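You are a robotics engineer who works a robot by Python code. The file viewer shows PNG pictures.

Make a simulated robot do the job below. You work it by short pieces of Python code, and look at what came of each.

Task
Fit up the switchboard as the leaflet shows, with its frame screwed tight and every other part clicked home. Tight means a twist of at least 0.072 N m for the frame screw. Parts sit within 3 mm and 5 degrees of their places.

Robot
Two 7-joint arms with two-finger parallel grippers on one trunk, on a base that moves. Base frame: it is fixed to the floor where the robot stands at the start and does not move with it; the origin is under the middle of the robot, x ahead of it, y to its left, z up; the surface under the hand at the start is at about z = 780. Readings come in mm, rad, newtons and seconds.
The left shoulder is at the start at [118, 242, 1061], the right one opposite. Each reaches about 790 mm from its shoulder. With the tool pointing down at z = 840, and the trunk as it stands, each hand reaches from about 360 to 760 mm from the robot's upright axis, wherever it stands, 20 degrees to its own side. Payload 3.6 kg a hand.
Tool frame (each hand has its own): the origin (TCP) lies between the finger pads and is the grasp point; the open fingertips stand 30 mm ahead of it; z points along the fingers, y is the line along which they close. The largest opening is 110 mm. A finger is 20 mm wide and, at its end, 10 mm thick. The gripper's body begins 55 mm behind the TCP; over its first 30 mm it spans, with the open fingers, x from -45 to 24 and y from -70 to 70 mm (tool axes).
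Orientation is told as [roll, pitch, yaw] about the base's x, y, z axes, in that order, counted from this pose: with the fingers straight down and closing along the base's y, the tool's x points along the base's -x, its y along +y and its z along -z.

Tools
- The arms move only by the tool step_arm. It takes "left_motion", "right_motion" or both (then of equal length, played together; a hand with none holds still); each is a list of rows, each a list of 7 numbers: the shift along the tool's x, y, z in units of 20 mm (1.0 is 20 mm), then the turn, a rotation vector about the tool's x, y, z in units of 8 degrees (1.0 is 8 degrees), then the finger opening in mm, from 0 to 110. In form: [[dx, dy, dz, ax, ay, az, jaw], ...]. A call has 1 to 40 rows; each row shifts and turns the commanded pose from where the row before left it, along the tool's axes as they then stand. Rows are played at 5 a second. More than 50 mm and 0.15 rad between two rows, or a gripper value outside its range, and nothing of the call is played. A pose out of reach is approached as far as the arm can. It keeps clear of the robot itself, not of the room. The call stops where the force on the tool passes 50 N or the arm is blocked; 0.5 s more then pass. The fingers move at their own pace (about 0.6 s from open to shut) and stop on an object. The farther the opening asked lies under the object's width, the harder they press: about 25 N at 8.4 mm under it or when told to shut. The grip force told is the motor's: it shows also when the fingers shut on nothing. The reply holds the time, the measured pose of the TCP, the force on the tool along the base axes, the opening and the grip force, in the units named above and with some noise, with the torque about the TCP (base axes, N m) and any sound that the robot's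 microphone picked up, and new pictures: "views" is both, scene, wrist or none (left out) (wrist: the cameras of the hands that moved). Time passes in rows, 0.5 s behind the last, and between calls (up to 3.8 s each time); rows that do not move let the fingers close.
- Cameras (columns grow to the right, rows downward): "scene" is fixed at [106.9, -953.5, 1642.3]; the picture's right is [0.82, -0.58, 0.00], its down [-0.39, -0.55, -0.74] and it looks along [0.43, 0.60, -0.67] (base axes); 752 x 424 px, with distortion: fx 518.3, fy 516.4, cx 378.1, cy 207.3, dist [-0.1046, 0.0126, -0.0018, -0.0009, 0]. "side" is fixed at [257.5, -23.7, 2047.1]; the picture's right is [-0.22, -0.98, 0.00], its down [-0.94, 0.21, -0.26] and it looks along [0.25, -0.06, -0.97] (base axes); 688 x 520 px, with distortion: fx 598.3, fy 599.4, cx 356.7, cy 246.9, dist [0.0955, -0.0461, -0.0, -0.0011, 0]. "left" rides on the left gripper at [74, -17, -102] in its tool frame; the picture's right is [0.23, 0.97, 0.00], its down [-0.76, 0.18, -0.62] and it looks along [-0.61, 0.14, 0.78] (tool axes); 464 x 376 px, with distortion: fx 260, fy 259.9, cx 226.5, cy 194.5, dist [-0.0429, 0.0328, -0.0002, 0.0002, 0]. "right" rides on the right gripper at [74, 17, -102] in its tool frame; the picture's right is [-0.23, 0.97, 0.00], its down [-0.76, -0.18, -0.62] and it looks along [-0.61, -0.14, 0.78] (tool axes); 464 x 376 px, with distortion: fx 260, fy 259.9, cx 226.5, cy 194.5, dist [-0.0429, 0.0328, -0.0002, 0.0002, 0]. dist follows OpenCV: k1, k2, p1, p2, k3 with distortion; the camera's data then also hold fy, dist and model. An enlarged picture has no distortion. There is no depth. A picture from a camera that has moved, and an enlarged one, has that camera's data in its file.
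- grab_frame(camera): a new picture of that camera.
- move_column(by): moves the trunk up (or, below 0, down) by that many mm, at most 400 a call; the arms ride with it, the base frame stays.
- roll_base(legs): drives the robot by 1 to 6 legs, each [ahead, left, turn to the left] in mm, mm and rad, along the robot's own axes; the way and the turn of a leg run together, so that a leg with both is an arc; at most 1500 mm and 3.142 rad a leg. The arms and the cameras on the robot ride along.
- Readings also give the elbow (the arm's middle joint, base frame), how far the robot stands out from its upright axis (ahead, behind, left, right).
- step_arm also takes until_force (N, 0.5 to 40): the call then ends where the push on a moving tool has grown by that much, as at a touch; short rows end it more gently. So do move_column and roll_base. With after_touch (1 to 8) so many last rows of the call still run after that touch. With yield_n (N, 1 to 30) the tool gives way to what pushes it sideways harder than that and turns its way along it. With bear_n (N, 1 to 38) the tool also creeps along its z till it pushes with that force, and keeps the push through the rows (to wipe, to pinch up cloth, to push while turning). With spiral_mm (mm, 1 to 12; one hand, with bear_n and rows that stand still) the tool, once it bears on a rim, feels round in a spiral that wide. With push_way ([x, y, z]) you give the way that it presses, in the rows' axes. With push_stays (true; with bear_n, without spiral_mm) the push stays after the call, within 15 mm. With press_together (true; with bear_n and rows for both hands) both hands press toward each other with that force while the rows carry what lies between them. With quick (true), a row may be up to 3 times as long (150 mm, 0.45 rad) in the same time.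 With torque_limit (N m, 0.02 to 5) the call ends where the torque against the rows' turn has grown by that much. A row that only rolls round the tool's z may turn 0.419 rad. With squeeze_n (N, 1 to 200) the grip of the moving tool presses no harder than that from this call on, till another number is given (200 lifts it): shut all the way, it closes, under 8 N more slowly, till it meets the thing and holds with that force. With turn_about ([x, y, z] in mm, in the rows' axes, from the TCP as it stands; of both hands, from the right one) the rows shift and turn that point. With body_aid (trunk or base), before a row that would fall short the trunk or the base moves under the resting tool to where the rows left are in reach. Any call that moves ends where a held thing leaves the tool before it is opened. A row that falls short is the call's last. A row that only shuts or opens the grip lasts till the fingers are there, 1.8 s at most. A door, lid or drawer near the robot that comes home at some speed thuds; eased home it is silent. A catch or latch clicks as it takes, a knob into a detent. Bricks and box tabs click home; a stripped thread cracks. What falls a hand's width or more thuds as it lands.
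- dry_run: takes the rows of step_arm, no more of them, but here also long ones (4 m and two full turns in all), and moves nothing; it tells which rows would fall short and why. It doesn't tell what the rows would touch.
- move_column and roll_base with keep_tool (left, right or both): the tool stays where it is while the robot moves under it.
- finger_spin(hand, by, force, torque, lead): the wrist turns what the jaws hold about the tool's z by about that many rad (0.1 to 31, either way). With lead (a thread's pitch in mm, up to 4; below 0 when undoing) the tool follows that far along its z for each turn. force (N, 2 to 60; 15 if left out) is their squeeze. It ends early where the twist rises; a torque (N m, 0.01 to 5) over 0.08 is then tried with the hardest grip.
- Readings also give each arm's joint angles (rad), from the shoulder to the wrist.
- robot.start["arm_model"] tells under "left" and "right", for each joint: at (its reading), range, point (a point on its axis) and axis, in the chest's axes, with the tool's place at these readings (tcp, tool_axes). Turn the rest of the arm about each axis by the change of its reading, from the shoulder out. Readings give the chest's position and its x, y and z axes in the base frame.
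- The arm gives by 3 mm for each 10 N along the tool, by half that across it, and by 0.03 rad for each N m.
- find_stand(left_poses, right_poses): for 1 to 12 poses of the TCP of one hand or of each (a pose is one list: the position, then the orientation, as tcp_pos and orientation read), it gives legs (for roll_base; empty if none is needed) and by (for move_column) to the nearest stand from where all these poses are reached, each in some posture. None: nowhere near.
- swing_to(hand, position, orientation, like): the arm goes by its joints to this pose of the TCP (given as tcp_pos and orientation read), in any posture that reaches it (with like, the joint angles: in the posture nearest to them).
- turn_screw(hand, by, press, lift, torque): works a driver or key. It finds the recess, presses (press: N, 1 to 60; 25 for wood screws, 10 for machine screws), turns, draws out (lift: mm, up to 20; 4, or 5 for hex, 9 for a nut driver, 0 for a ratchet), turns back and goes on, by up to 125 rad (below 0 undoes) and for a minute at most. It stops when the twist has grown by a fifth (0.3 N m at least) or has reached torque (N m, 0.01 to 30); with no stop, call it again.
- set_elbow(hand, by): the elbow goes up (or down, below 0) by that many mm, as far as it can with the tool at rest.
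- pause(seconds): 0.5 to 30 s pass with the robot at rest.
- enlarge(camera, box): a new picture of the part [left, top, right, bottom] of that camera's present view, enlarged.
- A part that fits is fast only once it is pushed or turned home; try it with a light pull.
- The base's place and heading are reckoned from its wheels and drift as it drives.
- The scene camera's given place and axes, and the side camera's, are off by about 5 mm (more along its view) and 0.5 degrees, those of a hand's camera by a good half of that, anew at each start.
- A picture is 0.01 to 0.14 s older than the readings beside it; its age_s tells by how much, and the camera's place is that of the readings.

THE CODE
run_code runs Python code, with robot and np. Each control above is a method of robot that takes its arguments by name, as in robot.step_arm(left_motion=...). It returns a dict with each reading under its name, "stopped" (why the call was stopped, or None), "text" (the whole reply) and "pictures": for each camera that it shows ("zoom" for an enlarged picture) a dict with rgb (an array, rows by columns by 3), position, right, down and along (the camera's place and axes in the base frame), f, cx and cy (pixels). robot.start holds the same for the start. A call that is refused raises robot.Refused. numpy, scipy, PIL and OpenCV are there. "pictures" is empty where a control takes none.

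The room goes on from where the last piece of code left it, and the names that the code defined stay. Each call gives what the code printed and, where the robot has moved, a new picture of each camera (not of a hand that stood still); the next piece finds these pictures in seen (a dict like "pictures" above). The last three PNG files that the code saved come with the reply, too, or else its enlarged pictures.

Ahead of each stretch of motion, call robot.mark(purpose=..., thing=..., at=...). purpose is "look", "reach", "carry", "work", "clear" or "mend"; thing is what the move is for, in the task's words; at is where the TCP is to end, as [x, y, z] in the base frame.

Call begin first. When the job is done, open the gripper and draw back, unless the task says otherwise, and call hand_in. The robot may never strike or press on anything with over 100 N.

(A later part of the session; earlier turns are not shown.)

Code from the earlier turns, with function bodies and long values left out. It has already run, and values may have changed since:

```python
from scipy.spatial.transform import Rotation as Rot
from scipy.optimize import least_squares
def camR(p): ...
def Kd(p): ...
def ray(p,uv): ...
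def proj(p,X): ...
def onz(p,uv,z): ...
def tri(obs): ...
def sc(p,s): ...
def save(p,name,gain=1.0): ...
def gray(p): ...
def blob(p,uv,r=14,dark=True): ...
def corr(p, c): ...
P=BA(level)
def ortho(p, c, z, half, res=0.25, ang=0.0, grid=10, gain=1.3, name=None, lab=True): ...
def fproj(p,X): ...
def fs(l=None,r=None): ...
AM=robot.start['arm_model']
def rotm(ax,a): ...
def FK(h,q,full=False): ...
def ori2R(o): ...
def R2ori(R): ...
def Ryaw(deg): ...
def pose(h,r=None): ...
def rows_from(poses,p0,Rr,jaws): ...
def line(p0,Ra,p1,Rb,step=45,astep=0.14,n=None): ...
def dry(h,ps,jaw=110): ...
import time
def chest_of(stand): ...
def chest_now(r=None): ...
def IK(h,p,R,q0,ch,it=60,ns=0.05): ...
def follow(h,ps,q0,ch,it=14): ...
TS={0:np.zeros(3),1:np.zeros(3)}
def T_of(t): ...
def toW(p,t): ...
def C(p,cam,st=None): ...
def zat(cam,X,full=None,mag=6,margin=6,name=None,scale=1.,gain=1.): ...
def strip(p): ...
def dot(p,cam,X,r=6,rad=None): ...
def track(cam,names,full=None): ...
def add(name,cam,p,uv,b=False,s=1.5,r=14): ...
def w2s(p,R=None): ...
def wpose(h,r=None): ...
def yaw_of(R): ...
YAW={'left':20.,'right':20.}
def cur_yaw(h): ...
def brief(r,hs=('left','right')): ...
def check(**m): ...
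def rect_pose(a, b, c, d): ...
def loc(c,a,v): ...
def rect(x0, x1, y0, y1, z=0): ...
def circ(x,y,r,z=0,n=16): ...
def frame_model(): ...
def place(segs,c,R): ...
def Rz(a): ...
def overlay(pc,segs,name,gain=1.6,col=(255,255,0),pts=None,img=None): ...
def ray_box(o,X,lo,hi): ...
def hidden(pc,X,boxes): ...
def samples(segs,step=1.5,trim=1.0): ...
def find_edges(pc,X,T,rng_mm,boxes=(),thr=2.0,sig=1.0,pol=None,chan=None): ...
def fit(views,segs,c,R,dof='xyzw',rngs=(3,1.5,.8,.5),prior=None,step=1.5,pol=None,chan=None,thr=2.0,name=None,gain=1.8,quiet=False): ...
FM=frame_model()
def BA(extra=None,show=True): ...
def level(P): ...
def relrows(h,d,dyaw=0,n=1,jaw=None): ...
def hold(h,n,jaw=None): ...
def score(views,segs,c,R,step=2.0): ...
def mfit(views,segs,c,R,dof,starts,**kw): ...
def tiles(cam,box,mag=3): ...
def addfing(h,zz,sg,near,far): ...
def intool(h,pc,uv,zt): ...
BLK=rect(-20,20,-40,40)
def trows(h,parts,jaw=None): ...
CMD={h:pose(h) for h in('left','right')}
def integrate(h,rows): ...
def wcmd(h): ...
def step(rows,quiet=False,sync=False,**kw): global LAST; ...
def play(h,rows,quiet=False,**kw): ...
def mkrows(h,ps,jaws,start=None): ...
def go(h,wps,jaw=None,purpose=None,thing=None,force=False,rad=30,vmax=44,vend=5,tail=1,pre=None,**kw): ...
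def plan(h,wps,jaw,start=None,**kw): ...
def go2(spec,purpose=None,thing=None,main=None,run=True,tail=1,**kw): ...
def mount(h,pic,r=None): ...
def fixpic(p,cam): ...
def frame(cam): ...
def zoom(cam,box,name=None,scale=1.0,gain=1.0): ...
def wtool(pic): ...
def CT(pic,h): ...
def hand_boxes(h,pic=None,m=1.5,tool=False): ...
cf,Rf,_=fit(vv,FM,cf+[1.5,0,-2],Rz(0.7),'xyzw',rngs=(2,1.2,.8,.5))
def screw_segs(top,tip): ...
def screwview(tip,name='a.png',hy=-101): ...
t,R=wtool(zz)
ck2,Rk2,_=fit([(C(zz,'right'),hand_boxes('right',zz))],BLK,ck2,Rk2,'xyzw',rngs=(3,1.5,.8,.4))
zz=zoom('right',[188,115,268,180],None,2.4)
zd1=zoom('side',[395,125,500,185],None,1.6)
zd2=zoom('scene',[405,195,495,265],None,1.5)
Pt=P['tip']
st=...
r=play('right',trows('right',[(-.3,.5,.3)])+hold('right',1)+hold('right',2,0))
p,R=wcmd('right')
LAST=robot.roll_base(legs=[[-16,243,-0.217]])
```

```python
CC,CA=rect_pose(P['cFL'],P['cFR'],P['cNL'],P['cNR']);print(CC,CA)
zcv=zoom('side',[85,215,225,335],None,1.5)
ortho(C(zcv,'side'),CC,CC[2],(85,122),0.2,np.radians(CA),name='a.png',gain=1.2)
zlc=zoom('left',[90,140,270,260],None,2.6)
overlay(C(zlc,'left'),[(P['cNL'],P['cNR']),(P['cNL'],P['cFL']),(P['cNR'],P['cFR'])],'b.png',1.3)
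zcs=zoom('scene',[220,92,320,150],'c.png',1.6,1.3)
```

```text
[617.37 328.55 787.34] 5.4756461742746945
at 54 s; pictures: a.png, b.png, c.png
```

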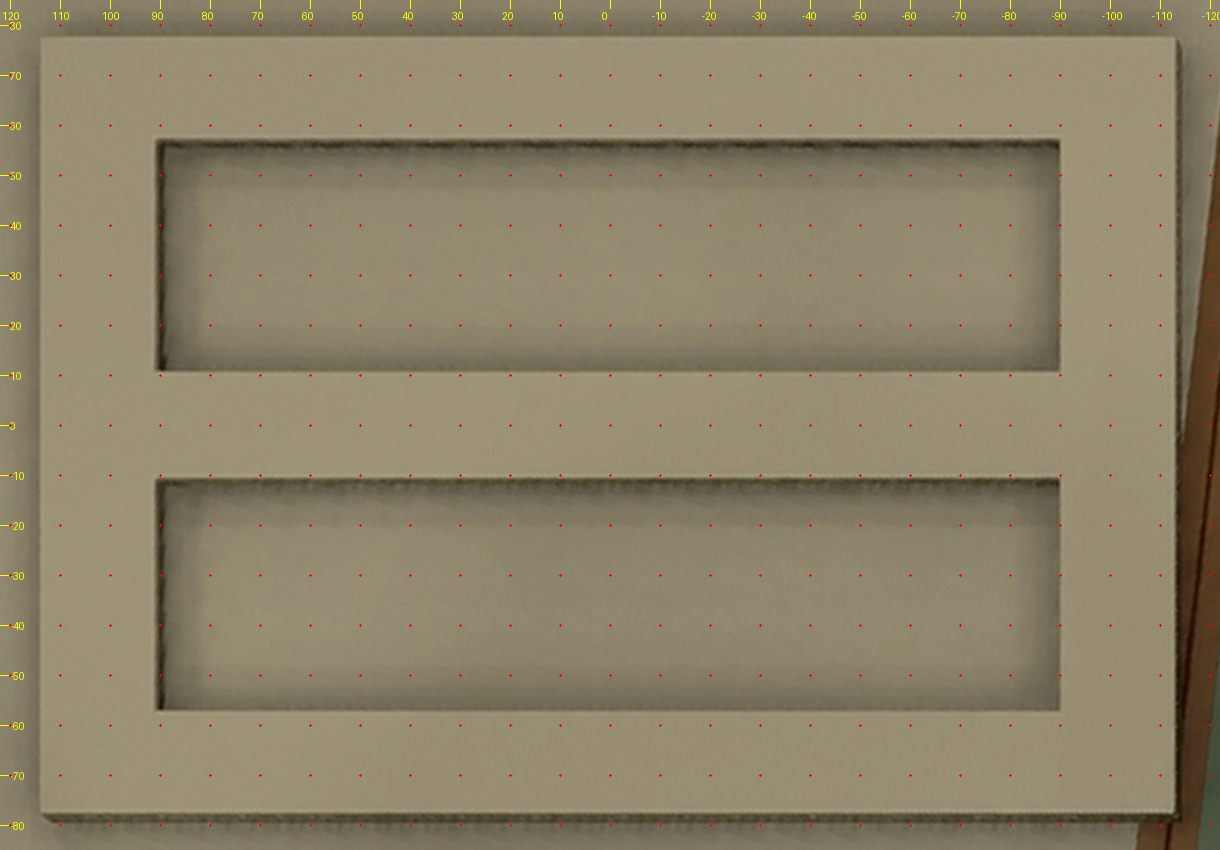

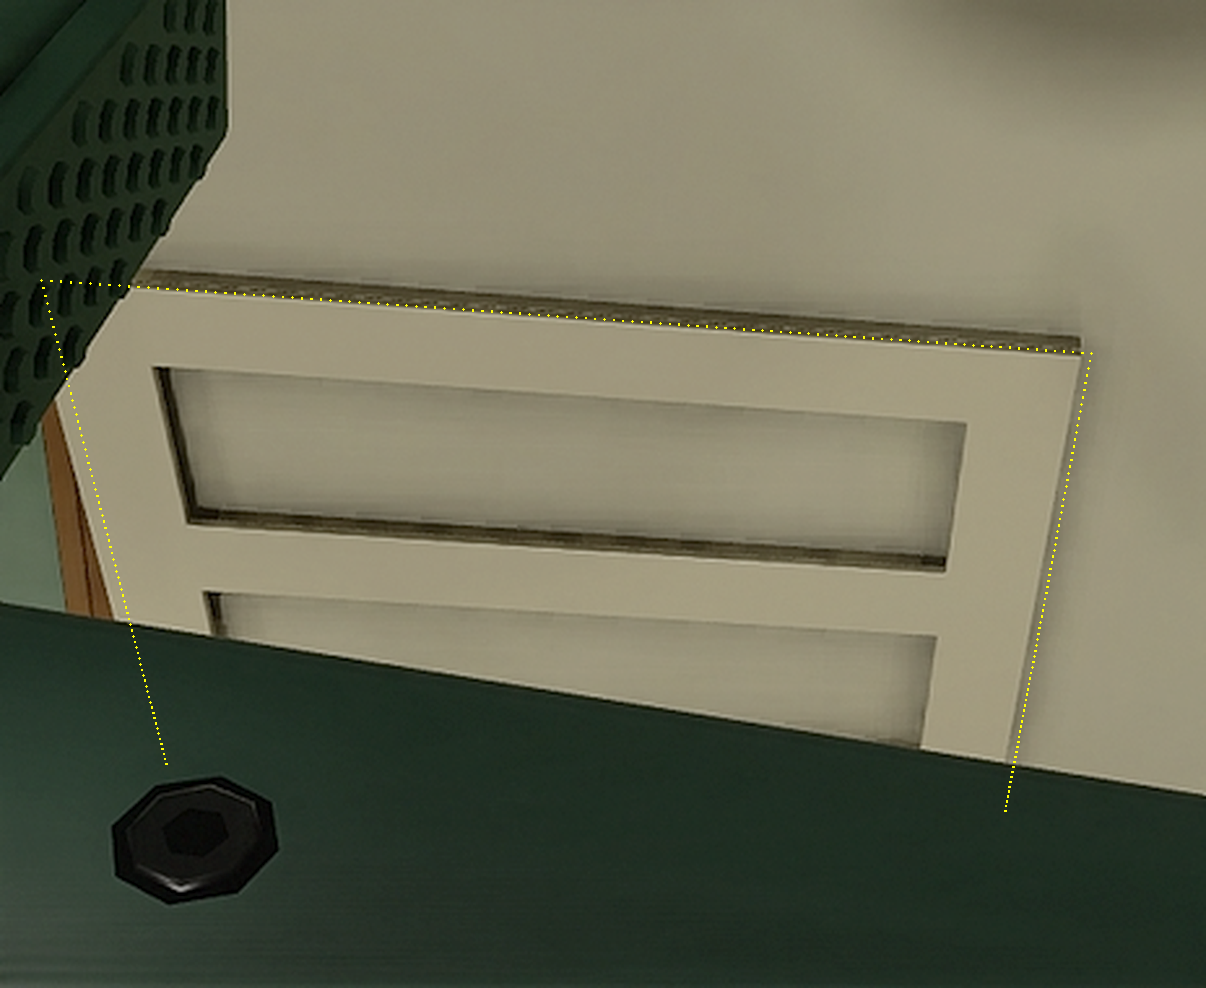

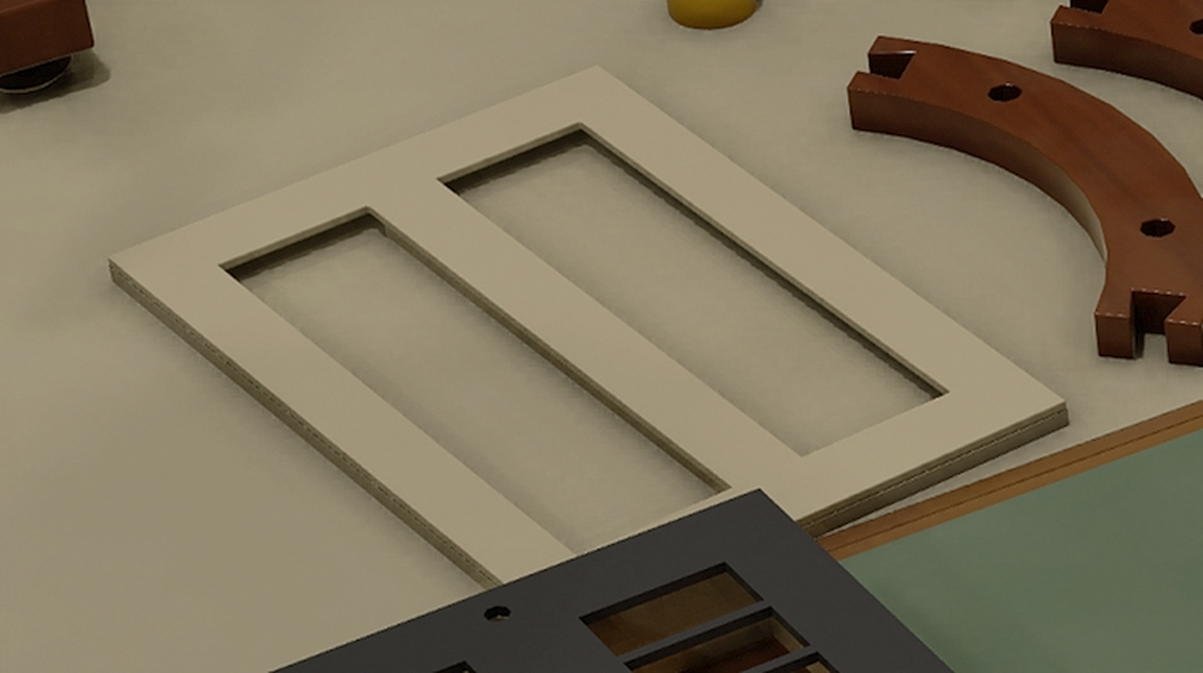

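```python
CM=rect(-77.6,77.6,-113.6,113.6)+rect(10.85,57.15,-90.55,90.55)+rect(-57.15,-10.85,-90.55,90.55)
CW={'cw0':(-57.15,90.55),'cw1':(-57.15,-90.55),'cw2':(-10.85,90.55),'cw3':(-10.85,-90.55),'cw4':(57.15,90.55),'cw5':(57.15,-90.55)}
for cam,raw,c0,bx in [('side',zcv,CC,[]),('scene',zcs,CC,[]),('left',zlc,CC+[1,-3,0],hand_boxes('left',zlc))]:
    vw=(C(raw,cam),bx);cc,RR,_=fit([vw],CM,c0,Rz(CA),'xyzw',rngs=(1.2,.8,.5),thr=1.0)
    for n,(a,b) in list(CW.items())[:4 if cam=='left' else 6]: add(n,cam,raw,fproj(vw[0],(cc+RR@np.array([a,b,0]))[None])[0],s=1.5)
for n,(a,b) in CW.items(): P[n]=loc(CC,CA,[a,b,0])
_lv=level
def level(P,_lv=_lv):
    z=np.array([P[g][2] for g in list(CW)+['cNL']]);return _lv(P)+list((z-z.mean())/0.3)
BA(level)
cf,Rf,_=fit([(C(q,c),[]) for q,c in((zoom('scene',[220,115,355,220],None,1.8),'scene'),(zoom('side',[220,230,370,345],None,1.5),'side'))],FM,cf,Rz(0.7),'xyzw',rngs=(2,1.2,.8,.5))
hL=cf+Rf@np.array([0,101,0]);hR=cf+Rf@np.array([0,-101,0]);print(hL,hR)
p,R=wcmd('right')
go('right',[([525,-400,965],None),([hL[0],hL[1]-15,935],-90),([hL[0],hL[1],892],-90)],0,'carry','frame screw',rad=45,vend=4,tail=2)
cr,Rr=cf.copy(),Rf.copy()
```

```text
fit [617.36 329.06 786.96] rot [0.   0.   5.46] s 1.0 n 1089 med 0.059 inl 0.82
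fit [616.86 328.11 788.35] rot [0.   0.   5.47] s 1.0 n 1046 med 0.048 inl 0.86
fit [617.89 325.58 788.07] rot [0.   0.   5.42] s 1.0 n 514 med 0.077 inl 0.93
rms 0.39810546156125604 [('bNR', 'side', array([-0.4, -3.4]))]
{'side': array([-0.98,  1.06, -1.51,  0.86,  4.73,  0.51]), 'scene': array([-0.55, -3.86,  5.49,  1.94,  7.01,  2.44]), 'left': array([ 2.43,  1.22,  6.6 ,  0.47,  3.71, -2.7 ]), 'right': array([-1.12, -1.33,  2.29, -1.51,  1.47, -8.21])} {0: array([0., 0., 0.]), 1: array([ 1.92, -3.62, -2.4 ]), 2: array([ 1.43, -0.42, -1.48])}
per-view [[ 0.3   0.08 -0.33 -0.17  0.74 -0.4 ]
 [-0.36 -0.05 -0.    0.04 -1.06  0.04]
 [ 0.15 -0.2   0.5   0.08 -0.05 -0.08]
 [ 0.24 -0.12 -0.38  0.16  0.75 -0.01]
 [-0.12  0.4   0.22 -0.28  0.16 -0.58]
 [-0.07  0.13  0.16 -0.12 -0.08 -0.03]
 [-0.   -0.02  0.03  0.05  0.02  0.01]] finger [ 0.88 -0.16 -0.5 ] [ 0.03 -0.1   0.83 -0.73 -0.16  0.07 -0.17  0.58 -0.73  0.1  -0.25  0.47  0.2   0.15  0.11  0.93]
fit [515.4   48.52 841.39] rot [0.   0.   0.68] s 1.0 n 2968 med 0.098 inl 0.82
[514.2  149.51 841.39] [516.6  -52.47 841.39]
rows 24
right lag [-0.3   1.45 -3.  ] [-0.29  0.17 -0.21]
right W [513.9  150.96 889.  ] ori [ -0.17  -0.29 -90.21] F [-1.0, -0.1, 0.3] [-0.02, 0.48, -0.09] T [0.0, -0.01, 0.04] w 8.0 g 25.0 q [ 1.87 -0.11 -1.53  1.3  -2.21  1.97 -0.66]
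t 58.7 stopped None ["right joints allow a turn about the tool's z of: [4.014, -2.443]"] chest [129.8, -3.0, 1067.4]
at 59 s; pictures: scene, right, side, 230_zoom.png, 231_zoom.png
```

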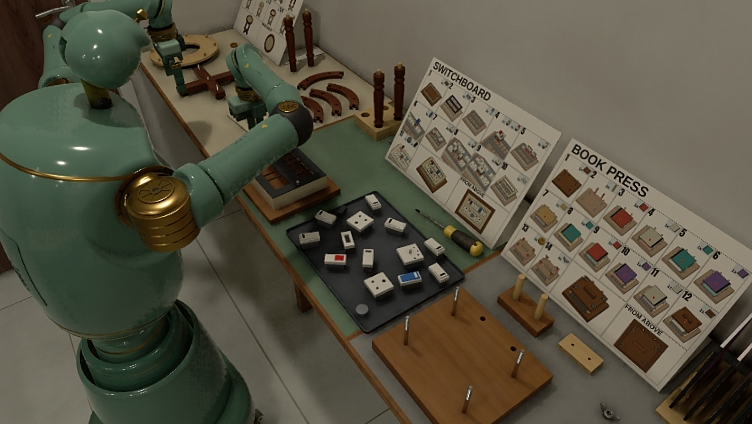

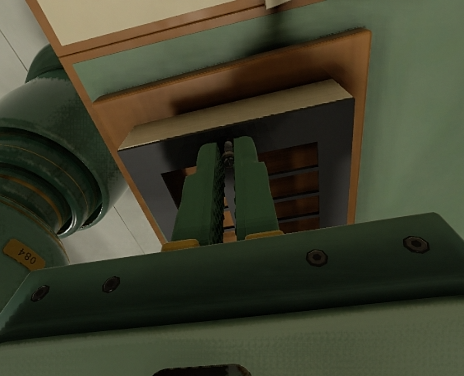

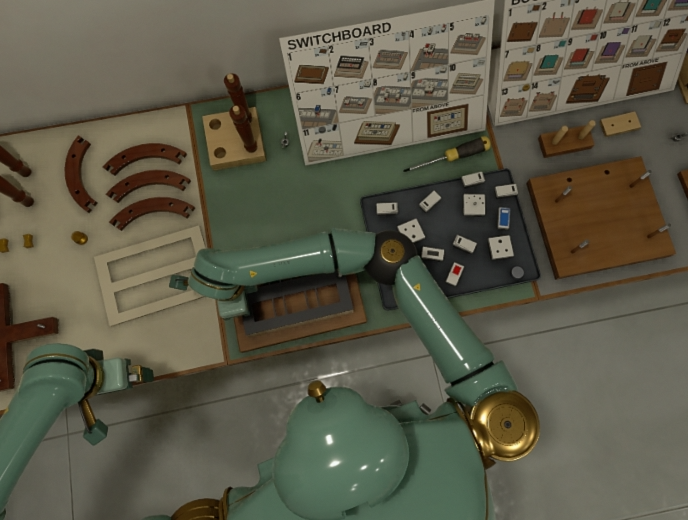

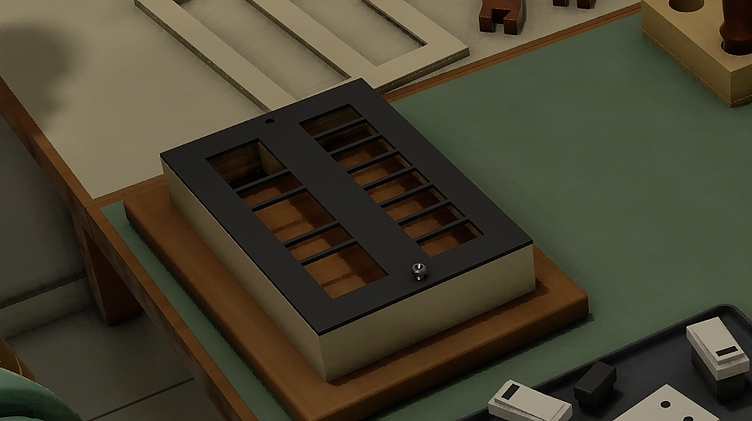

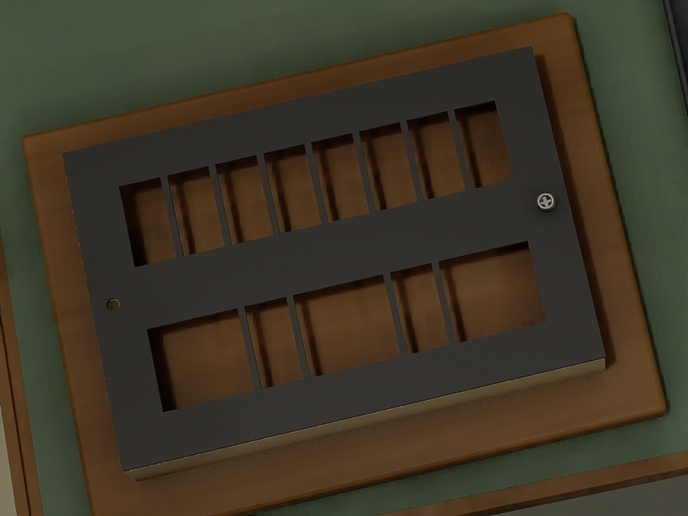

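```python
CMD['right']=(CMD['right'][0]+[0,.5,-2.6],CMD['right'][1])
def screwview(top,tip,name='a.png',hy=101):
    global cr,Rr
    zz=zoom('right',[188,115,268,180],None,2.4);pt=CT(zz,'right');t,R=wtool(zz)
    vw=[(C(q,'right'),hand_boxes('right',q)) for q in tiles('right',[105,85,365,245],3.2)]
    cr,Rr,_=mfit(vw,FM,cr,Rr,'xyzw',[(a,b,0) for a in(-1.5,0,1.5) for b in(-1.5,0,1.5)],rngs=(1.5,.8,.4),thr=1.2)
    ht=R.T@(cr+Rr@np.array([0,hy,0])-t);print('hole in tool',ht)
    o=overlay(pt,screw_segs(np.array(top,float),tip),None,2.0);overlay(pt,circ(ht[0],ht[1],3,ht[2]),name,img=o,col=(0,255,255))
    zz=zoom('right',[105,70,365,250],None,2.6);overlay(C(zz,'right'),place(FM,cr,Rr),'b.png',2.2)
    return ht
ht=screwview([0,0,23.4],[0,0,44.5])
```

```text
fit [516.36  49.33 841.29] rot [0.   0.   0.64] s 1.0 n 596 med 0.045 inl 0.95
hole in tool [-0.81  1.62 48.38]
at 59 s; pictures: a.png, b.png
```

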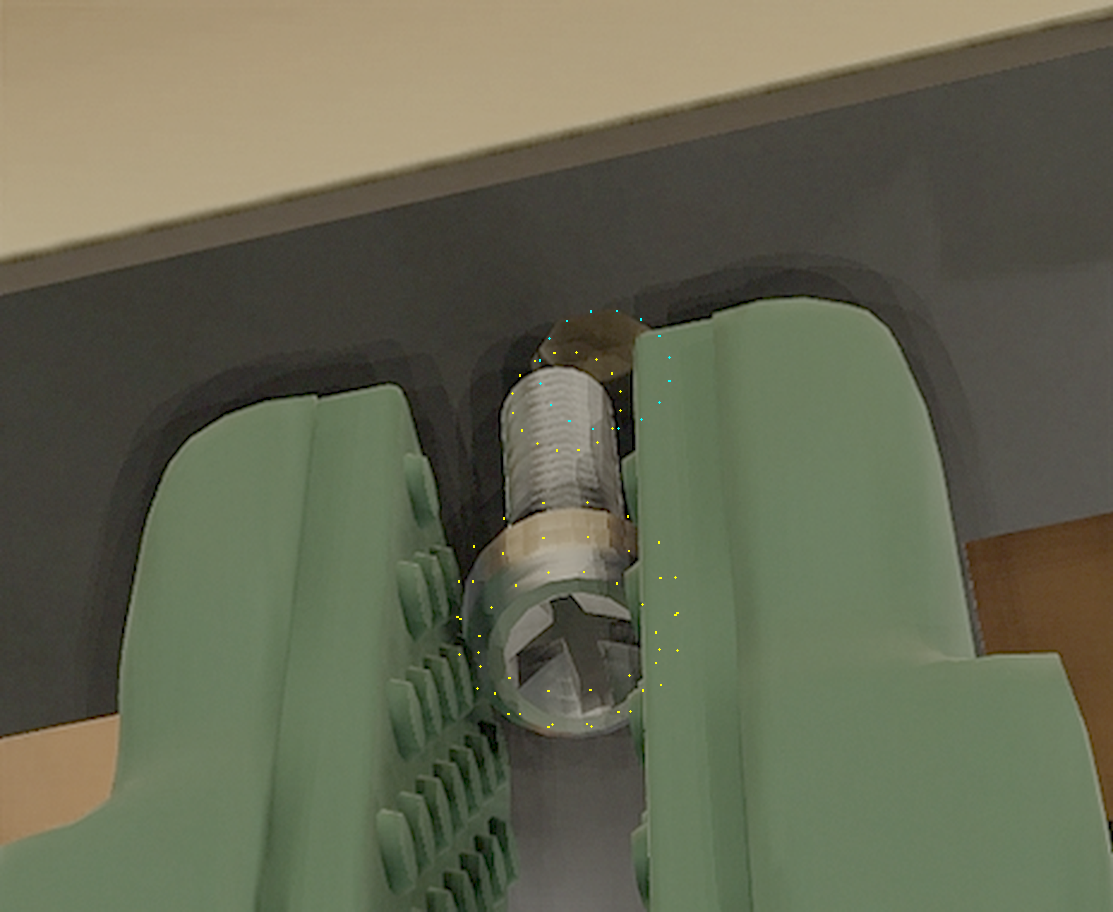

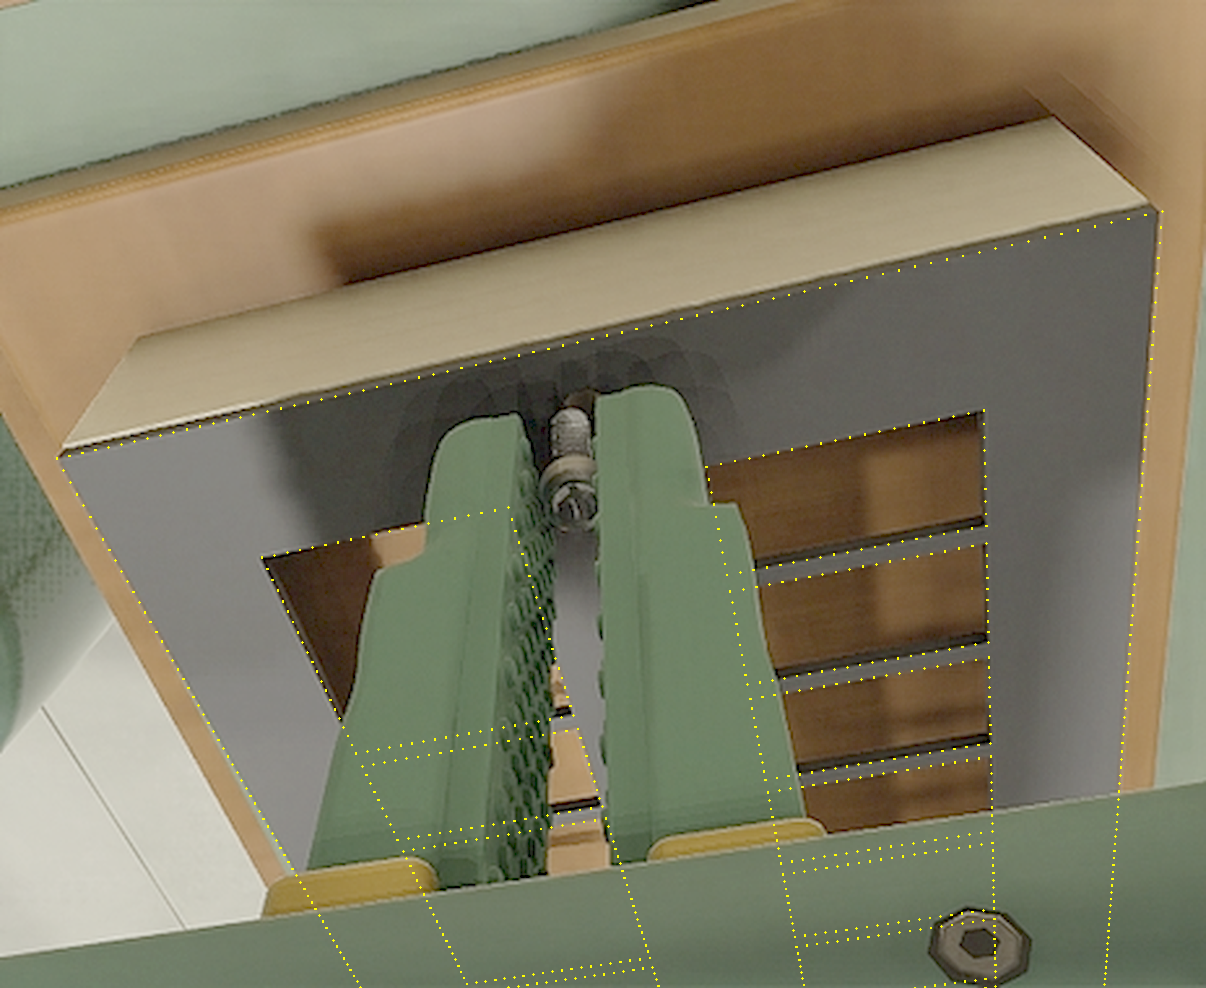

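```python
r=play('right',trows('right',[(.1,2.0,1),(0,0,.5),(0,0,1),(0,0,1.2),(0,0,1.3),(0,0,2),(0,0,2.5),(0,0,2.5),(0,0,2),(0,0,1.8),(0,0,1.3)]),until_force=2.5)
ht=screwview([-.35,.3,23.4],[-.7,-.37,44.5])
```

```text
right lag [-1.1  -0.26  1.2 ] [-0.29  0.06 -0.21]
right W [515.1  149.86 873.5 ] ori [ -0.06  -0.29 -90.21] F [-0.9, 0.4, 0.5]  T [0.08, 0.03, -0.05] w 8.0 g 25.1 q [ 1.84 -0.1  -1.55  1.3  -2.22  1.94 -0.65]
t 61.2 stopped None ["right joints allow a turn about the tool's z of: [3.84, -2.443]"] chest [129.8, -2.8, 1067.4]
fit [516.08  48.27 841.63] rot [0.   0.   0.45] s 1.0 n 471 med 0.035 inl 0.95
hole in tool [-0.39  0.25 32.21]
at 61 s; pictures: scene, right, side, a.png, b.png
```

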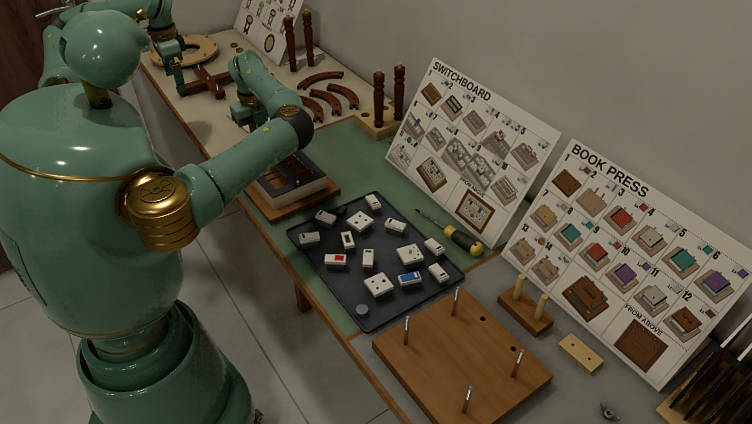

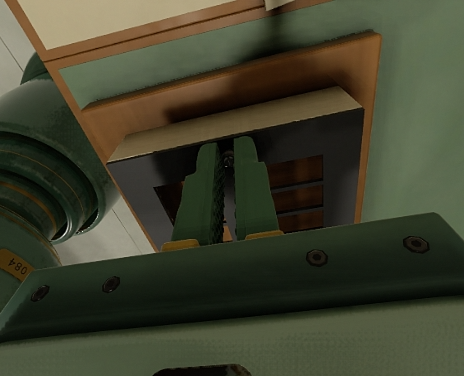

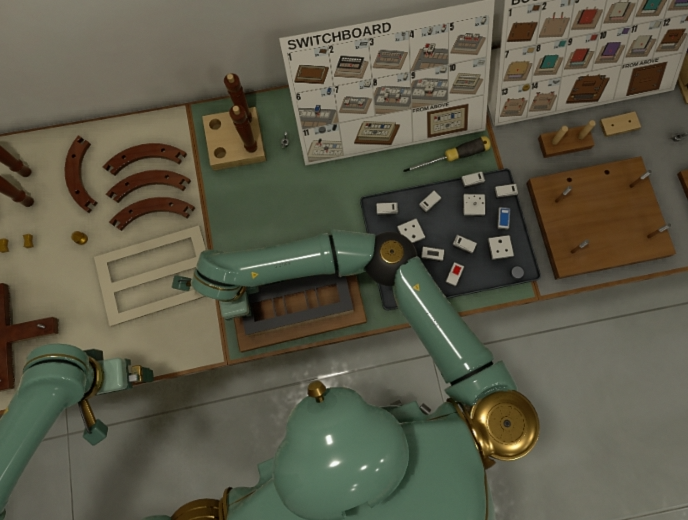

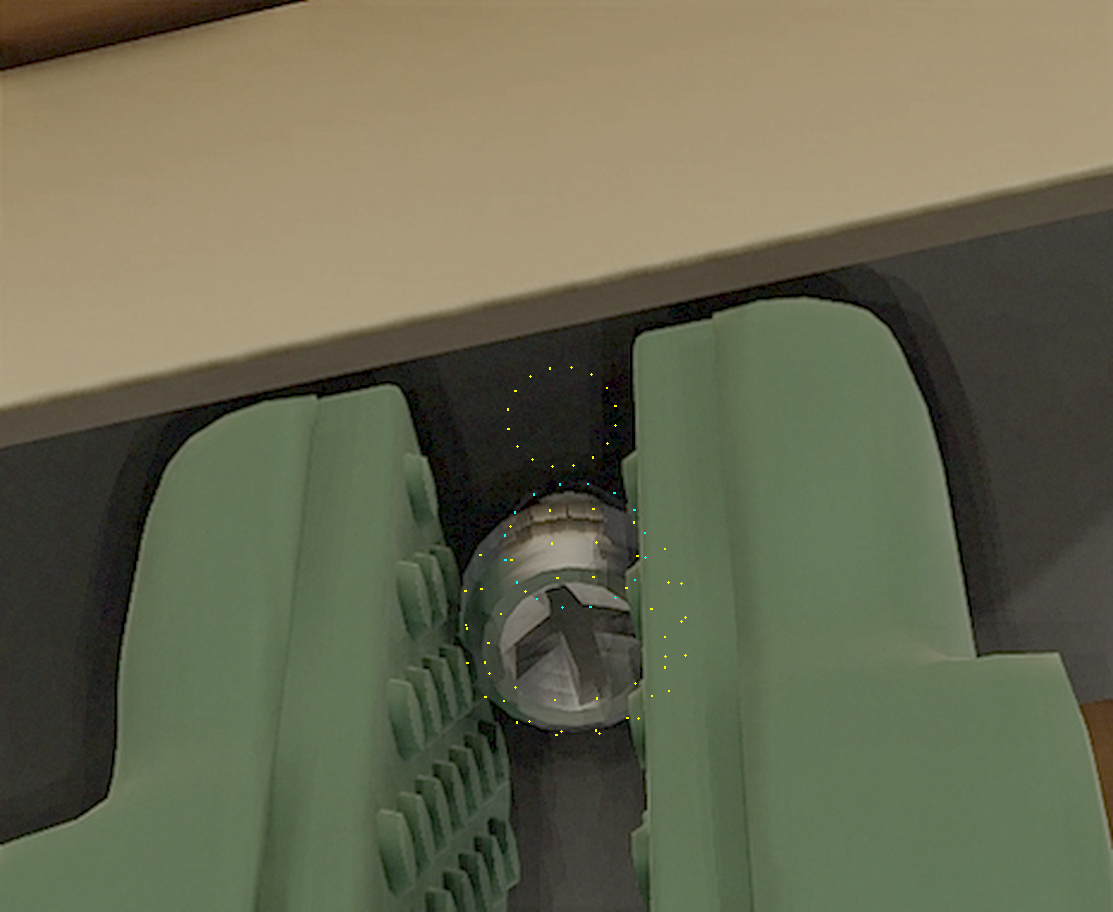

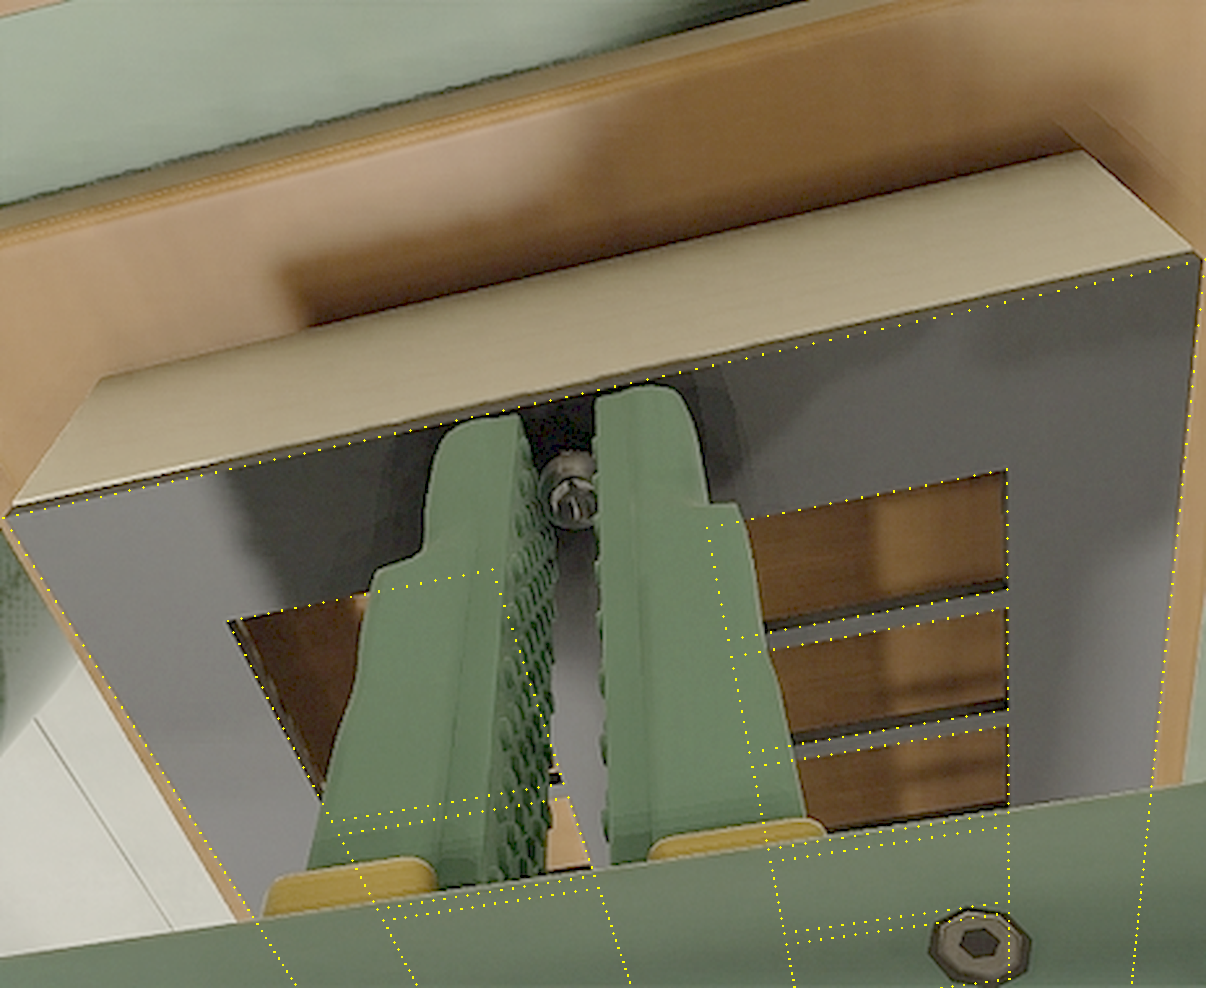

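```python
PROF=np.array([(18,3.3),(100,3.3),(108,13.3),(112,14),(122,12.7),(129,13.3),(140,15.3),(155,17),(170,17.2),(190,17.2)])
def drv_sil(pc,tip,d,ss,rr):
    A=tip-np.outer(ss,d);v=A-pc['position'];n=np.cross(d,v);n/=np.linalg.norm(n,axis=1)[:,None]
    return np.r_[A+n*rr[:,None],A-n*rr[:,None]]
def fit_driver(views,tip,d,pts=(),smin=18,smax=190,rngs=(3,1.5,.8),name=None,wh=.4):
    ss=np.r_[np.arange(20,96,2.),np.arange(109,190,2.)];ss=ss[(ss>=smin)&(ss<=smax)];r0=np.interp(ss,*PROF.T);sh=ss<100
    u=np.cross(d,[.3,.5,.8]);u/=np.linalg.norm(u);v=np.cross(d,u);x=np.zeros(7)
    def ps(x):
        dd=d+(u*x[3]+v*x[4])/100;return tip+x[:3],dd/np.linalg.norm(dd),r0+np.where(sh,x[5],x[6])
    w=np.tile(np.where(sh,1,wh),2)
    for rg in rngs:
        t_,d_,r_=ps(x);E=[find_edges(pc,drv_sil(pc,t_,d_,ss,r_),np.tile(d_,(2*len(ss),1)),rg,bx,1.2) for pc,bx in views]
        def f(x):
            t_,d_,r_=ps(x);r=[((((fproj(pc,drv_sil(pc,t_,d_,ss,r_))-e)*n).sum(1)/ppm)*w)[ok] for (pc,_),(e,n,ok,ppm) in zip(views,E)]
            for pc,s,uv in pts: r.append((fproj(pc,(t_-s*d_)[None])[0]-uv)*np.linalg.norm(t_-pc['position'])/pc['f']*2)
            r.append(x*np.array([.01,.01,.01,.01,.01,.5,.2]));return np.concatenate(r)
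        s=least_squares(f,x,loss='soft_l1',f_scale=.2);x=s.x
    t_,d_,r_=ps(x);print('driver tip',t_,'dir',(d_*1000).round(1),'dr',x[5:],'n',len(s.fun),'med',np.median(np.abs(s.fun)).round(3))
    if name:
        for k,nm in enumerate(name):
            pc=views[k][0];X=drv_sil(pc,t_,d_,ss,r_);overlay(pc,[(a,a+d_*.1) for a in X]+[(t_,t_-208*d_)],nm,1.6,pts=E[k][0][E[k][2]])
    return t_,d_
d0=np.array([-.115,.99,-.075]);d0/=np.linalg.norm(d0)
DT,DD=fit_driver([(C(zd1,'side'),[]),(C(zd2,'scene'),[])],P['tip'],d0,pts=[(C(zd2,'scene'),0,(252,129))],name=['a.png','b.png'])
DYAW=np.degrees(np.arctan2(-DD[1],-DD[0]));G=DT-122*DD;print(G,DYAW)
RP=Ryaw(DYAW);PP_=np.array([G[0],G[1],814.5]);d_r=RP.T@DD;g_r=RP.T@(G-PP_)
ch=chest_now();qr0=follow('right',line(*pose('right'),PP_+[-20,20,90],RP),np.array(LAST['right_joint angles']),ch)[0];ql0=np.array(LAST['left_joint angles']);print(qr0)
def hand_poses(g,al,be,yL,ga):
    RL=rotm([-np.sin(np.radians(al)),np.cos(np.radians(al)),0],-np.radians(be))@Ryaw(yL);d=RL[:,2]
    a=np.cross(DD,d);Rm=rotm(a,np.arctan2(np.linalg.norm(a),DD@d))@RP;RR=rotm(d,np.radians(ga))@Rm
    return (g-58*d,RL),(g-RR@g_r,RR),d
rng=np.random.default_rng(0);res=[];t0=time.time()
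def marg(h,q):
    lo,hi=np.array(AM[h]['range']).T;return np.minimum(q-lo,hi-q).min()
while time.time()-t0<40:
    g=np.array([rng.uniform(520,660),rng.uniform(-200,60),rng.uniform(920,1020)]);al=rng.uniform(-180,180);be=rng.uniform(0,80);yL=rng.uniform(-90,20);ga=rng.uniform(-120,120)
    (pl,RL),(pr,RR),d=hand_poses(g,al,be,yL,ga)
    if (g+122*d)[2]<885 or (pr+RR@[74,17,-102])[2]<900 or RR[2,2]>0.1: continue
    q1,e1,el1=follow('right',line(PP_+[-20,20,90],RP,pr,RR,100,.35),qr0,ch,6)
    if e1>3: continue
    q2,e2,el2=follow('left',line(*pose('left'),pl,RL,100,.35),ql0,ch,6)
    if e2>3: continue
    m=min(marg('right',q1),marg('left',q2),abs(q1[5])-.5,abs(q2[5])-.5,q1[3]-.6,q2[3]-.6)
    turn=Rot.from_matrix(RR@RP.T).magnitude()+np.radians(be)
    res.append((turn+np.abs(q1-qr0).sum()*.3+np.abs(q2-ql0).sum()*.15-3*min(m,.35),g.round(),round(al),round(be),round(yL),round(ga),q1,q2,round(m,2),el1.round(),el2.round()))
res.sort(key=lambda x:x[0]);print(len(res))
for x in res[:8]:print(x)
```

```text
driver tip [ 734.91 -239.26  777.82] dir [ -69.3  985.7 -153.3] dr [-1.31  0.3 ] n 230 med 0.08
[ 743.36 -359.52  796.52] -85.97717079243176
[ 2.06  0.8  -1.87  1.03 -1.95  1.84 -1.88]
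120
(np.float64(2.837435900167457), array([ 559.,   50., 1015.]), 38, 60, -63, 6, array([ 2.34, -0.19, -1.94,  0.9 , -2.03,  2.58, -0.68]), array([ 2.46, -0.18, -1.79,  1.76,  2.31, -2.46,  1.49]), np.float64(0.22), array([ 439., -118., 1194.]), array([ 374.,  193., 1231.]))
(np.float64(3.0608243756691143), array([546.,   4., 995.]), 28, 54, -53, 38, array([ 2.13,  0.18, -1.66,  1.12, -1.87,  2.49, -0.22]), array([ 2.45, -0.2 , -1.74,  1.79,  2.17, -2.24,  1.63]), np.float64(0.2), array([ 484., -222., 1146.]), array([ 374.,  186., 1229.]))
(np.float64(3.0611721691579277), array([532.,  41., 979.]), 53, 55, -50, -10, array([ 2.34, -0.18, -1.93,  1.25, -2.14,  2.48, -0.68]), array([ 2.48, -0.33, -1.88,  1.54,  2.58, -2.45,  1.59]), np.float64(0.07), array([ 438., -118., 1197.]), array([ 366.,  145., 1223.]))
(np.float64(3.272849947295901), array([ 554.,  -35., 1003.]), 15, 53, -61, 45, array([ 2.11,  0.33, -1.6 ,  1.22, -1.85,  2.47, -0.01]), array([ 2.38, -0.17, -1.65,  1.8 ,  1.98, -2.15,  1.48]), np.float64(0.23), array([ 485., -272., 1139.]), array([ 384.,  195., 1214.]))
(np.float64(3.3767698363383083), array([565.,   8., 966.]), 43, 53, 1, 29, array([ 2.16,  0.01, -1.88,  0.93, -1.92,  2.57, -0.69]), array([ 2.52, -0.38, -1.94,  1.49,  2.31, -2.1 ,  2.28]), np.float64(0.02), array([ 476., -173., 1150.]), array([ 358.,  132., 1227.]))
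(np.float64(3.400117311101647), array([ 574.,  -38., 1014.]), 110, 2, -37, -45, array([ 2.6 , -0.23, -2.25,  1.85, -2.56,  2.37, -1.43]), array([ 2.31, -0.29, -1.62,  0.74,  2.83, -2.29,  1.11]), np.float64(0.03), array([ 398., -115., 1253.]), array([ 388.,  159., 1191.]))
(np.float64(3.422174880476263), array([565.,  11., 991.]), 46, 55, -35, -19, array([ 2.39, -0.18, -2.04,  1.26, -2.25,  2.5 , -0.74]), array([ 2.47, -0.37, -1.86,  1.42,  2.4 , -2.33,  1.72]), np.float64(0.03), array([ 434., -121., 1207.]), array([ 364.,  135., 1219.]))
(np.float64(3.422993745892384), array([558.,  20., 993.]), -4, 39, -17, 69, array([ 2.  ,  0.16, -1.55,  0.9 , -1.82,  2.58,  0.16]), array([ 2.36,  0.22, -1.63,  1.99,  1.88, -1.7 ,  1.91]), np.float64(0.28), array([ 491., -215., 1109.]), array([ 377.,  318., 1214.]))
at 61 s; pictures: a.png, b.png
```

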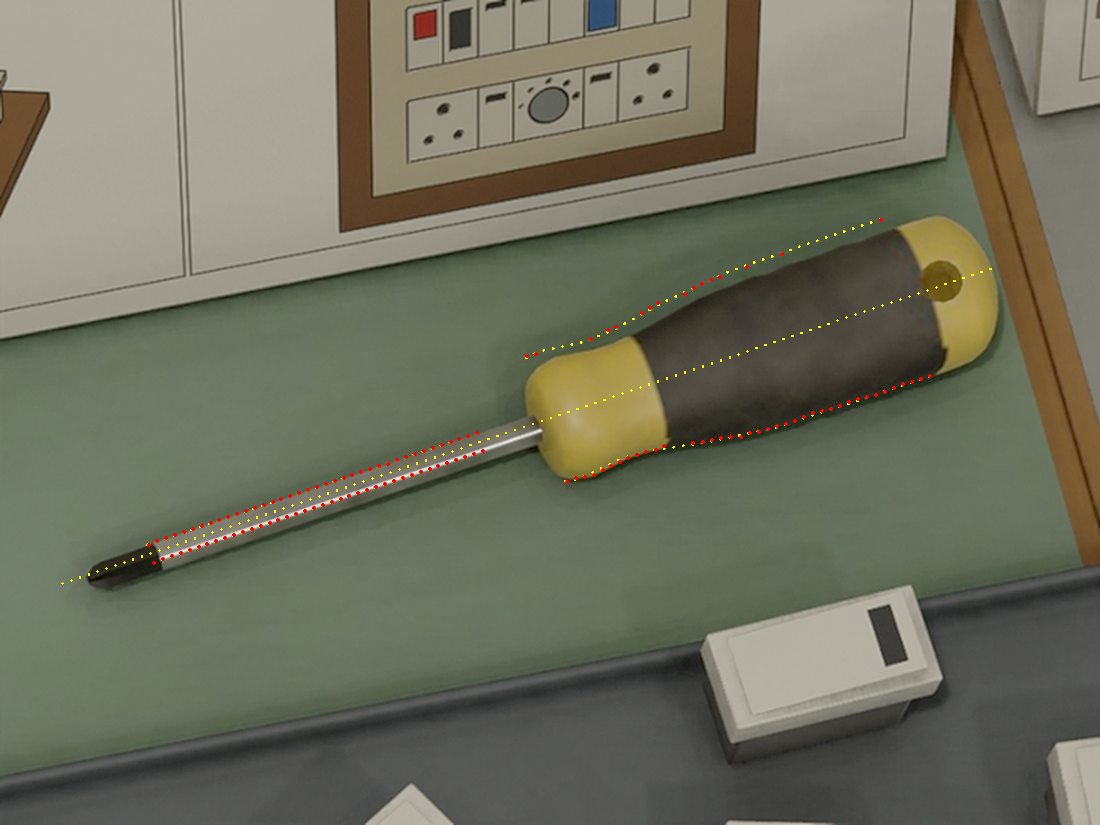

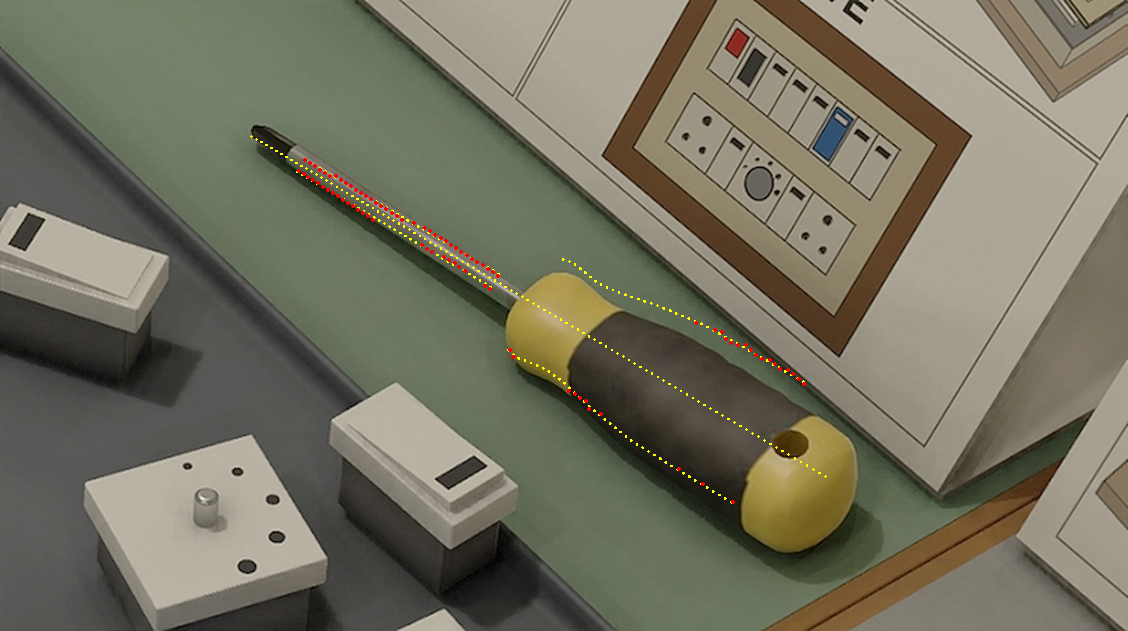

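```python
PROF[:,1]*=0.91
a=tri([(C(zd1,'side'),(87,577)),(C(zd2,'scene'),(252,129))]);b=tri([(C(zd1,'side'),(536,431)),(C(zd2,'scene'),(519,301))]);print(a,b)
d0=(a[0]-b[0]);print(np.linalg.norm(d0));d0/=np.linalg.norm(d0)
DT,DD=fit_driver([(C(zd1,'side'),[]),(C(zd2,'scene'),[])],a[0],d0,pts=[(C(zd2,'scene'),0,(252,129)),(C(zd1,'side'),0,(87,577))],name=['a.png','b.png'],rngs=(1.2,.8),wh=.7)
DYAW=np.degrees(np.arctan2(-DD[1],-DD[0]));G=DT-122*DD;print(G,DYAW)
RP=Ryaw(DYAW);PP_=np.array([G[0],G[1],814.5]);d_r=RP.T@DD;g_r=RP.T@(G-PP_)
def hand_poses(g,al,be,yL,ga):
    ax=[-np.sin(np.radians(al)),np.cos(np.radians(al)),0]
    RL=rotm(ax,-np.radians(be))@Ryaw(yL);d=RL[:,2];pit=np.degrees(np.arcsin(-DD[2]))
    RR=rotm(d,np.radians(ga))@rotm(ax,np.radians(90-be-pit))@Ryaw(al-180)
    return (g-58*d,RL),(g-RR@g_r,RR),d
res=[];t0=time.time();mid=(np.array([640,-230,930.]),Ryaw(-165))
qm=follow('right',line(PP_+[-20,20,90],RP,*mid),qr0,ch)[0]
while time.time()-t0<35:
    g=np.array([rng.uniform(500,660),rng.uniform(-150,80),rng.uniform(920,1020)]);al=rng.uniform(-100,-20);be=rng.uniform(20,70);yL=rng.uniform(-90,20);ga=rng.uniform(-15,15)
    (pl,RL),(pr,RR),d=hand_poses(g,al,be,yL,ga)
    if (g+122*d)[2]<885: continue
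    q1,e1,el1=follow('right',line(*mid,pr,RR,100,.35),qm,ch,6)
    if e1>3: continue
    q2,e2,el2=follow('left',line(*pose('left'),pl,RL,100,.35),ql0,ch,6)
    if e2>3: continue
    m=min(marg('right',q1),marg('left',q2),abs(q1[5])-.6,abs(q2[5])-.6,q1[3]-.6,q2[3]-.6)
    res.append((round(np.abs(q1-qr0).sum()*.3+np.abs(q2-ql0).sum()*.2+be/100-3*min(m,.45),2),g.round(),round(al),round(be),round(yL),round(ga),q1,q2,round(m,2),el1.round(),el2.round()))
res.sort(key=lambda x:x[0]);print(len(res))
for x in res[:8]:print(*x)
```

```text
(array([ 731.82, -243.27,  785.5 ]), [np.float64(0.47867109994289164), np.float64(0.47867109994307583)]) (array([ 739.74, -343.52,  795.2 ]), [np.float64(0.3712999126979477), np.float64(0.37129991269792295)])
101.02761291750382
driver tip [ 732.68 -243.48  784.06] dir [-76.4 992.1 -99.3] dr [-0.02  0.35] n 282 med 0.204
[ 742.01 -364.52  796.17] -85.59364558923947
750
1.1 [578. -59. 987.] -21 50 -41 0 [ 2.03  0.44 -1.57  1.17 -1.75  2.37  0.5 ] [ 2.17  0.15 -1.56  1.98  1.48 -1.58  1.58] 0.49 [ 484. -304. 1116.] [ 406.  299. 1160.]
1.16 [ 537.  -57. 1002.] -33 35 -36 0 [ 1.87  0.59 -1.36  1.36 -1.51  2.23  0.9 ] [ 2.24  0.18 -1.48  1.88  1.91 -1.54  1.46] 0.58 [ 476. -348. 1074.] [ 394.  307. 1184.]
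1.16 [ 602.   54. 1006.] -36 27 18 14 [ 1.77  0.32 -1.18  1.04 -1.46  1.93  1.12] [ 2.3   0.4  -1.63  1.68  2.18 -1.46  1.9 ] 0.44 [ 494. -269. 1048.] [ 367.  371. 1192.]
1.17 [ 590.   36. 1012.] -58 24 -18 -5 [ 1.74  0.39 -1.16  1.12 -1.42  1.93  1.31] [ 2.21  0.35 -1.5   1.54  2.35 -1.62  1.26] 0.51 [ 491. -290. 1042.] [ 383.  358. 1171.]
1.17 [515.   8. 994.] -23 30 -22 15 [ 1.71  0.52 -1.2   1.47 -1.4   1.93  1.13] [ 2.34  0.31 -1.55  2.01  2.06 -1.59  1.72] 0.51 [ 481. -330. 1034.] [ 371.  343. 1208.]
1.18 [ 599.  -65. 1002.] -48 34 -28 -5 [ 1.9   0.52 -1.41  1.06 -1.56  2.29  0.84] [ 2.13  0.16 -1.45  1.58  1.99 -1.43  1.26] 0.46 [ 482. -328. 1082.] [ 407.  303. 1153.]
1.18 [561. -17. 997.] -47 27 -18 -1 [ 1.74  0.55 -1.22  1.31 -1.41  2.    1.19] [ 2.22  0.28 -1.5   1.72  2.15 -1.5   1.47] 0.68 [ 479. -337. 1042.] [ 389.  337. 1175.]
1.18 [583. -25. 983.] -31 40 -16 5 [ 1.88  0.45 -1.38  1.16 -1.61  2.19  0.82] [ 2.18  0.29 -1.55  1.91  1.71 -1.4   1.71] 0.56 [ 488. -307. 1077.] [ 393.  342. 1162.]
at 61 s; pictures: a.png, b.png
```

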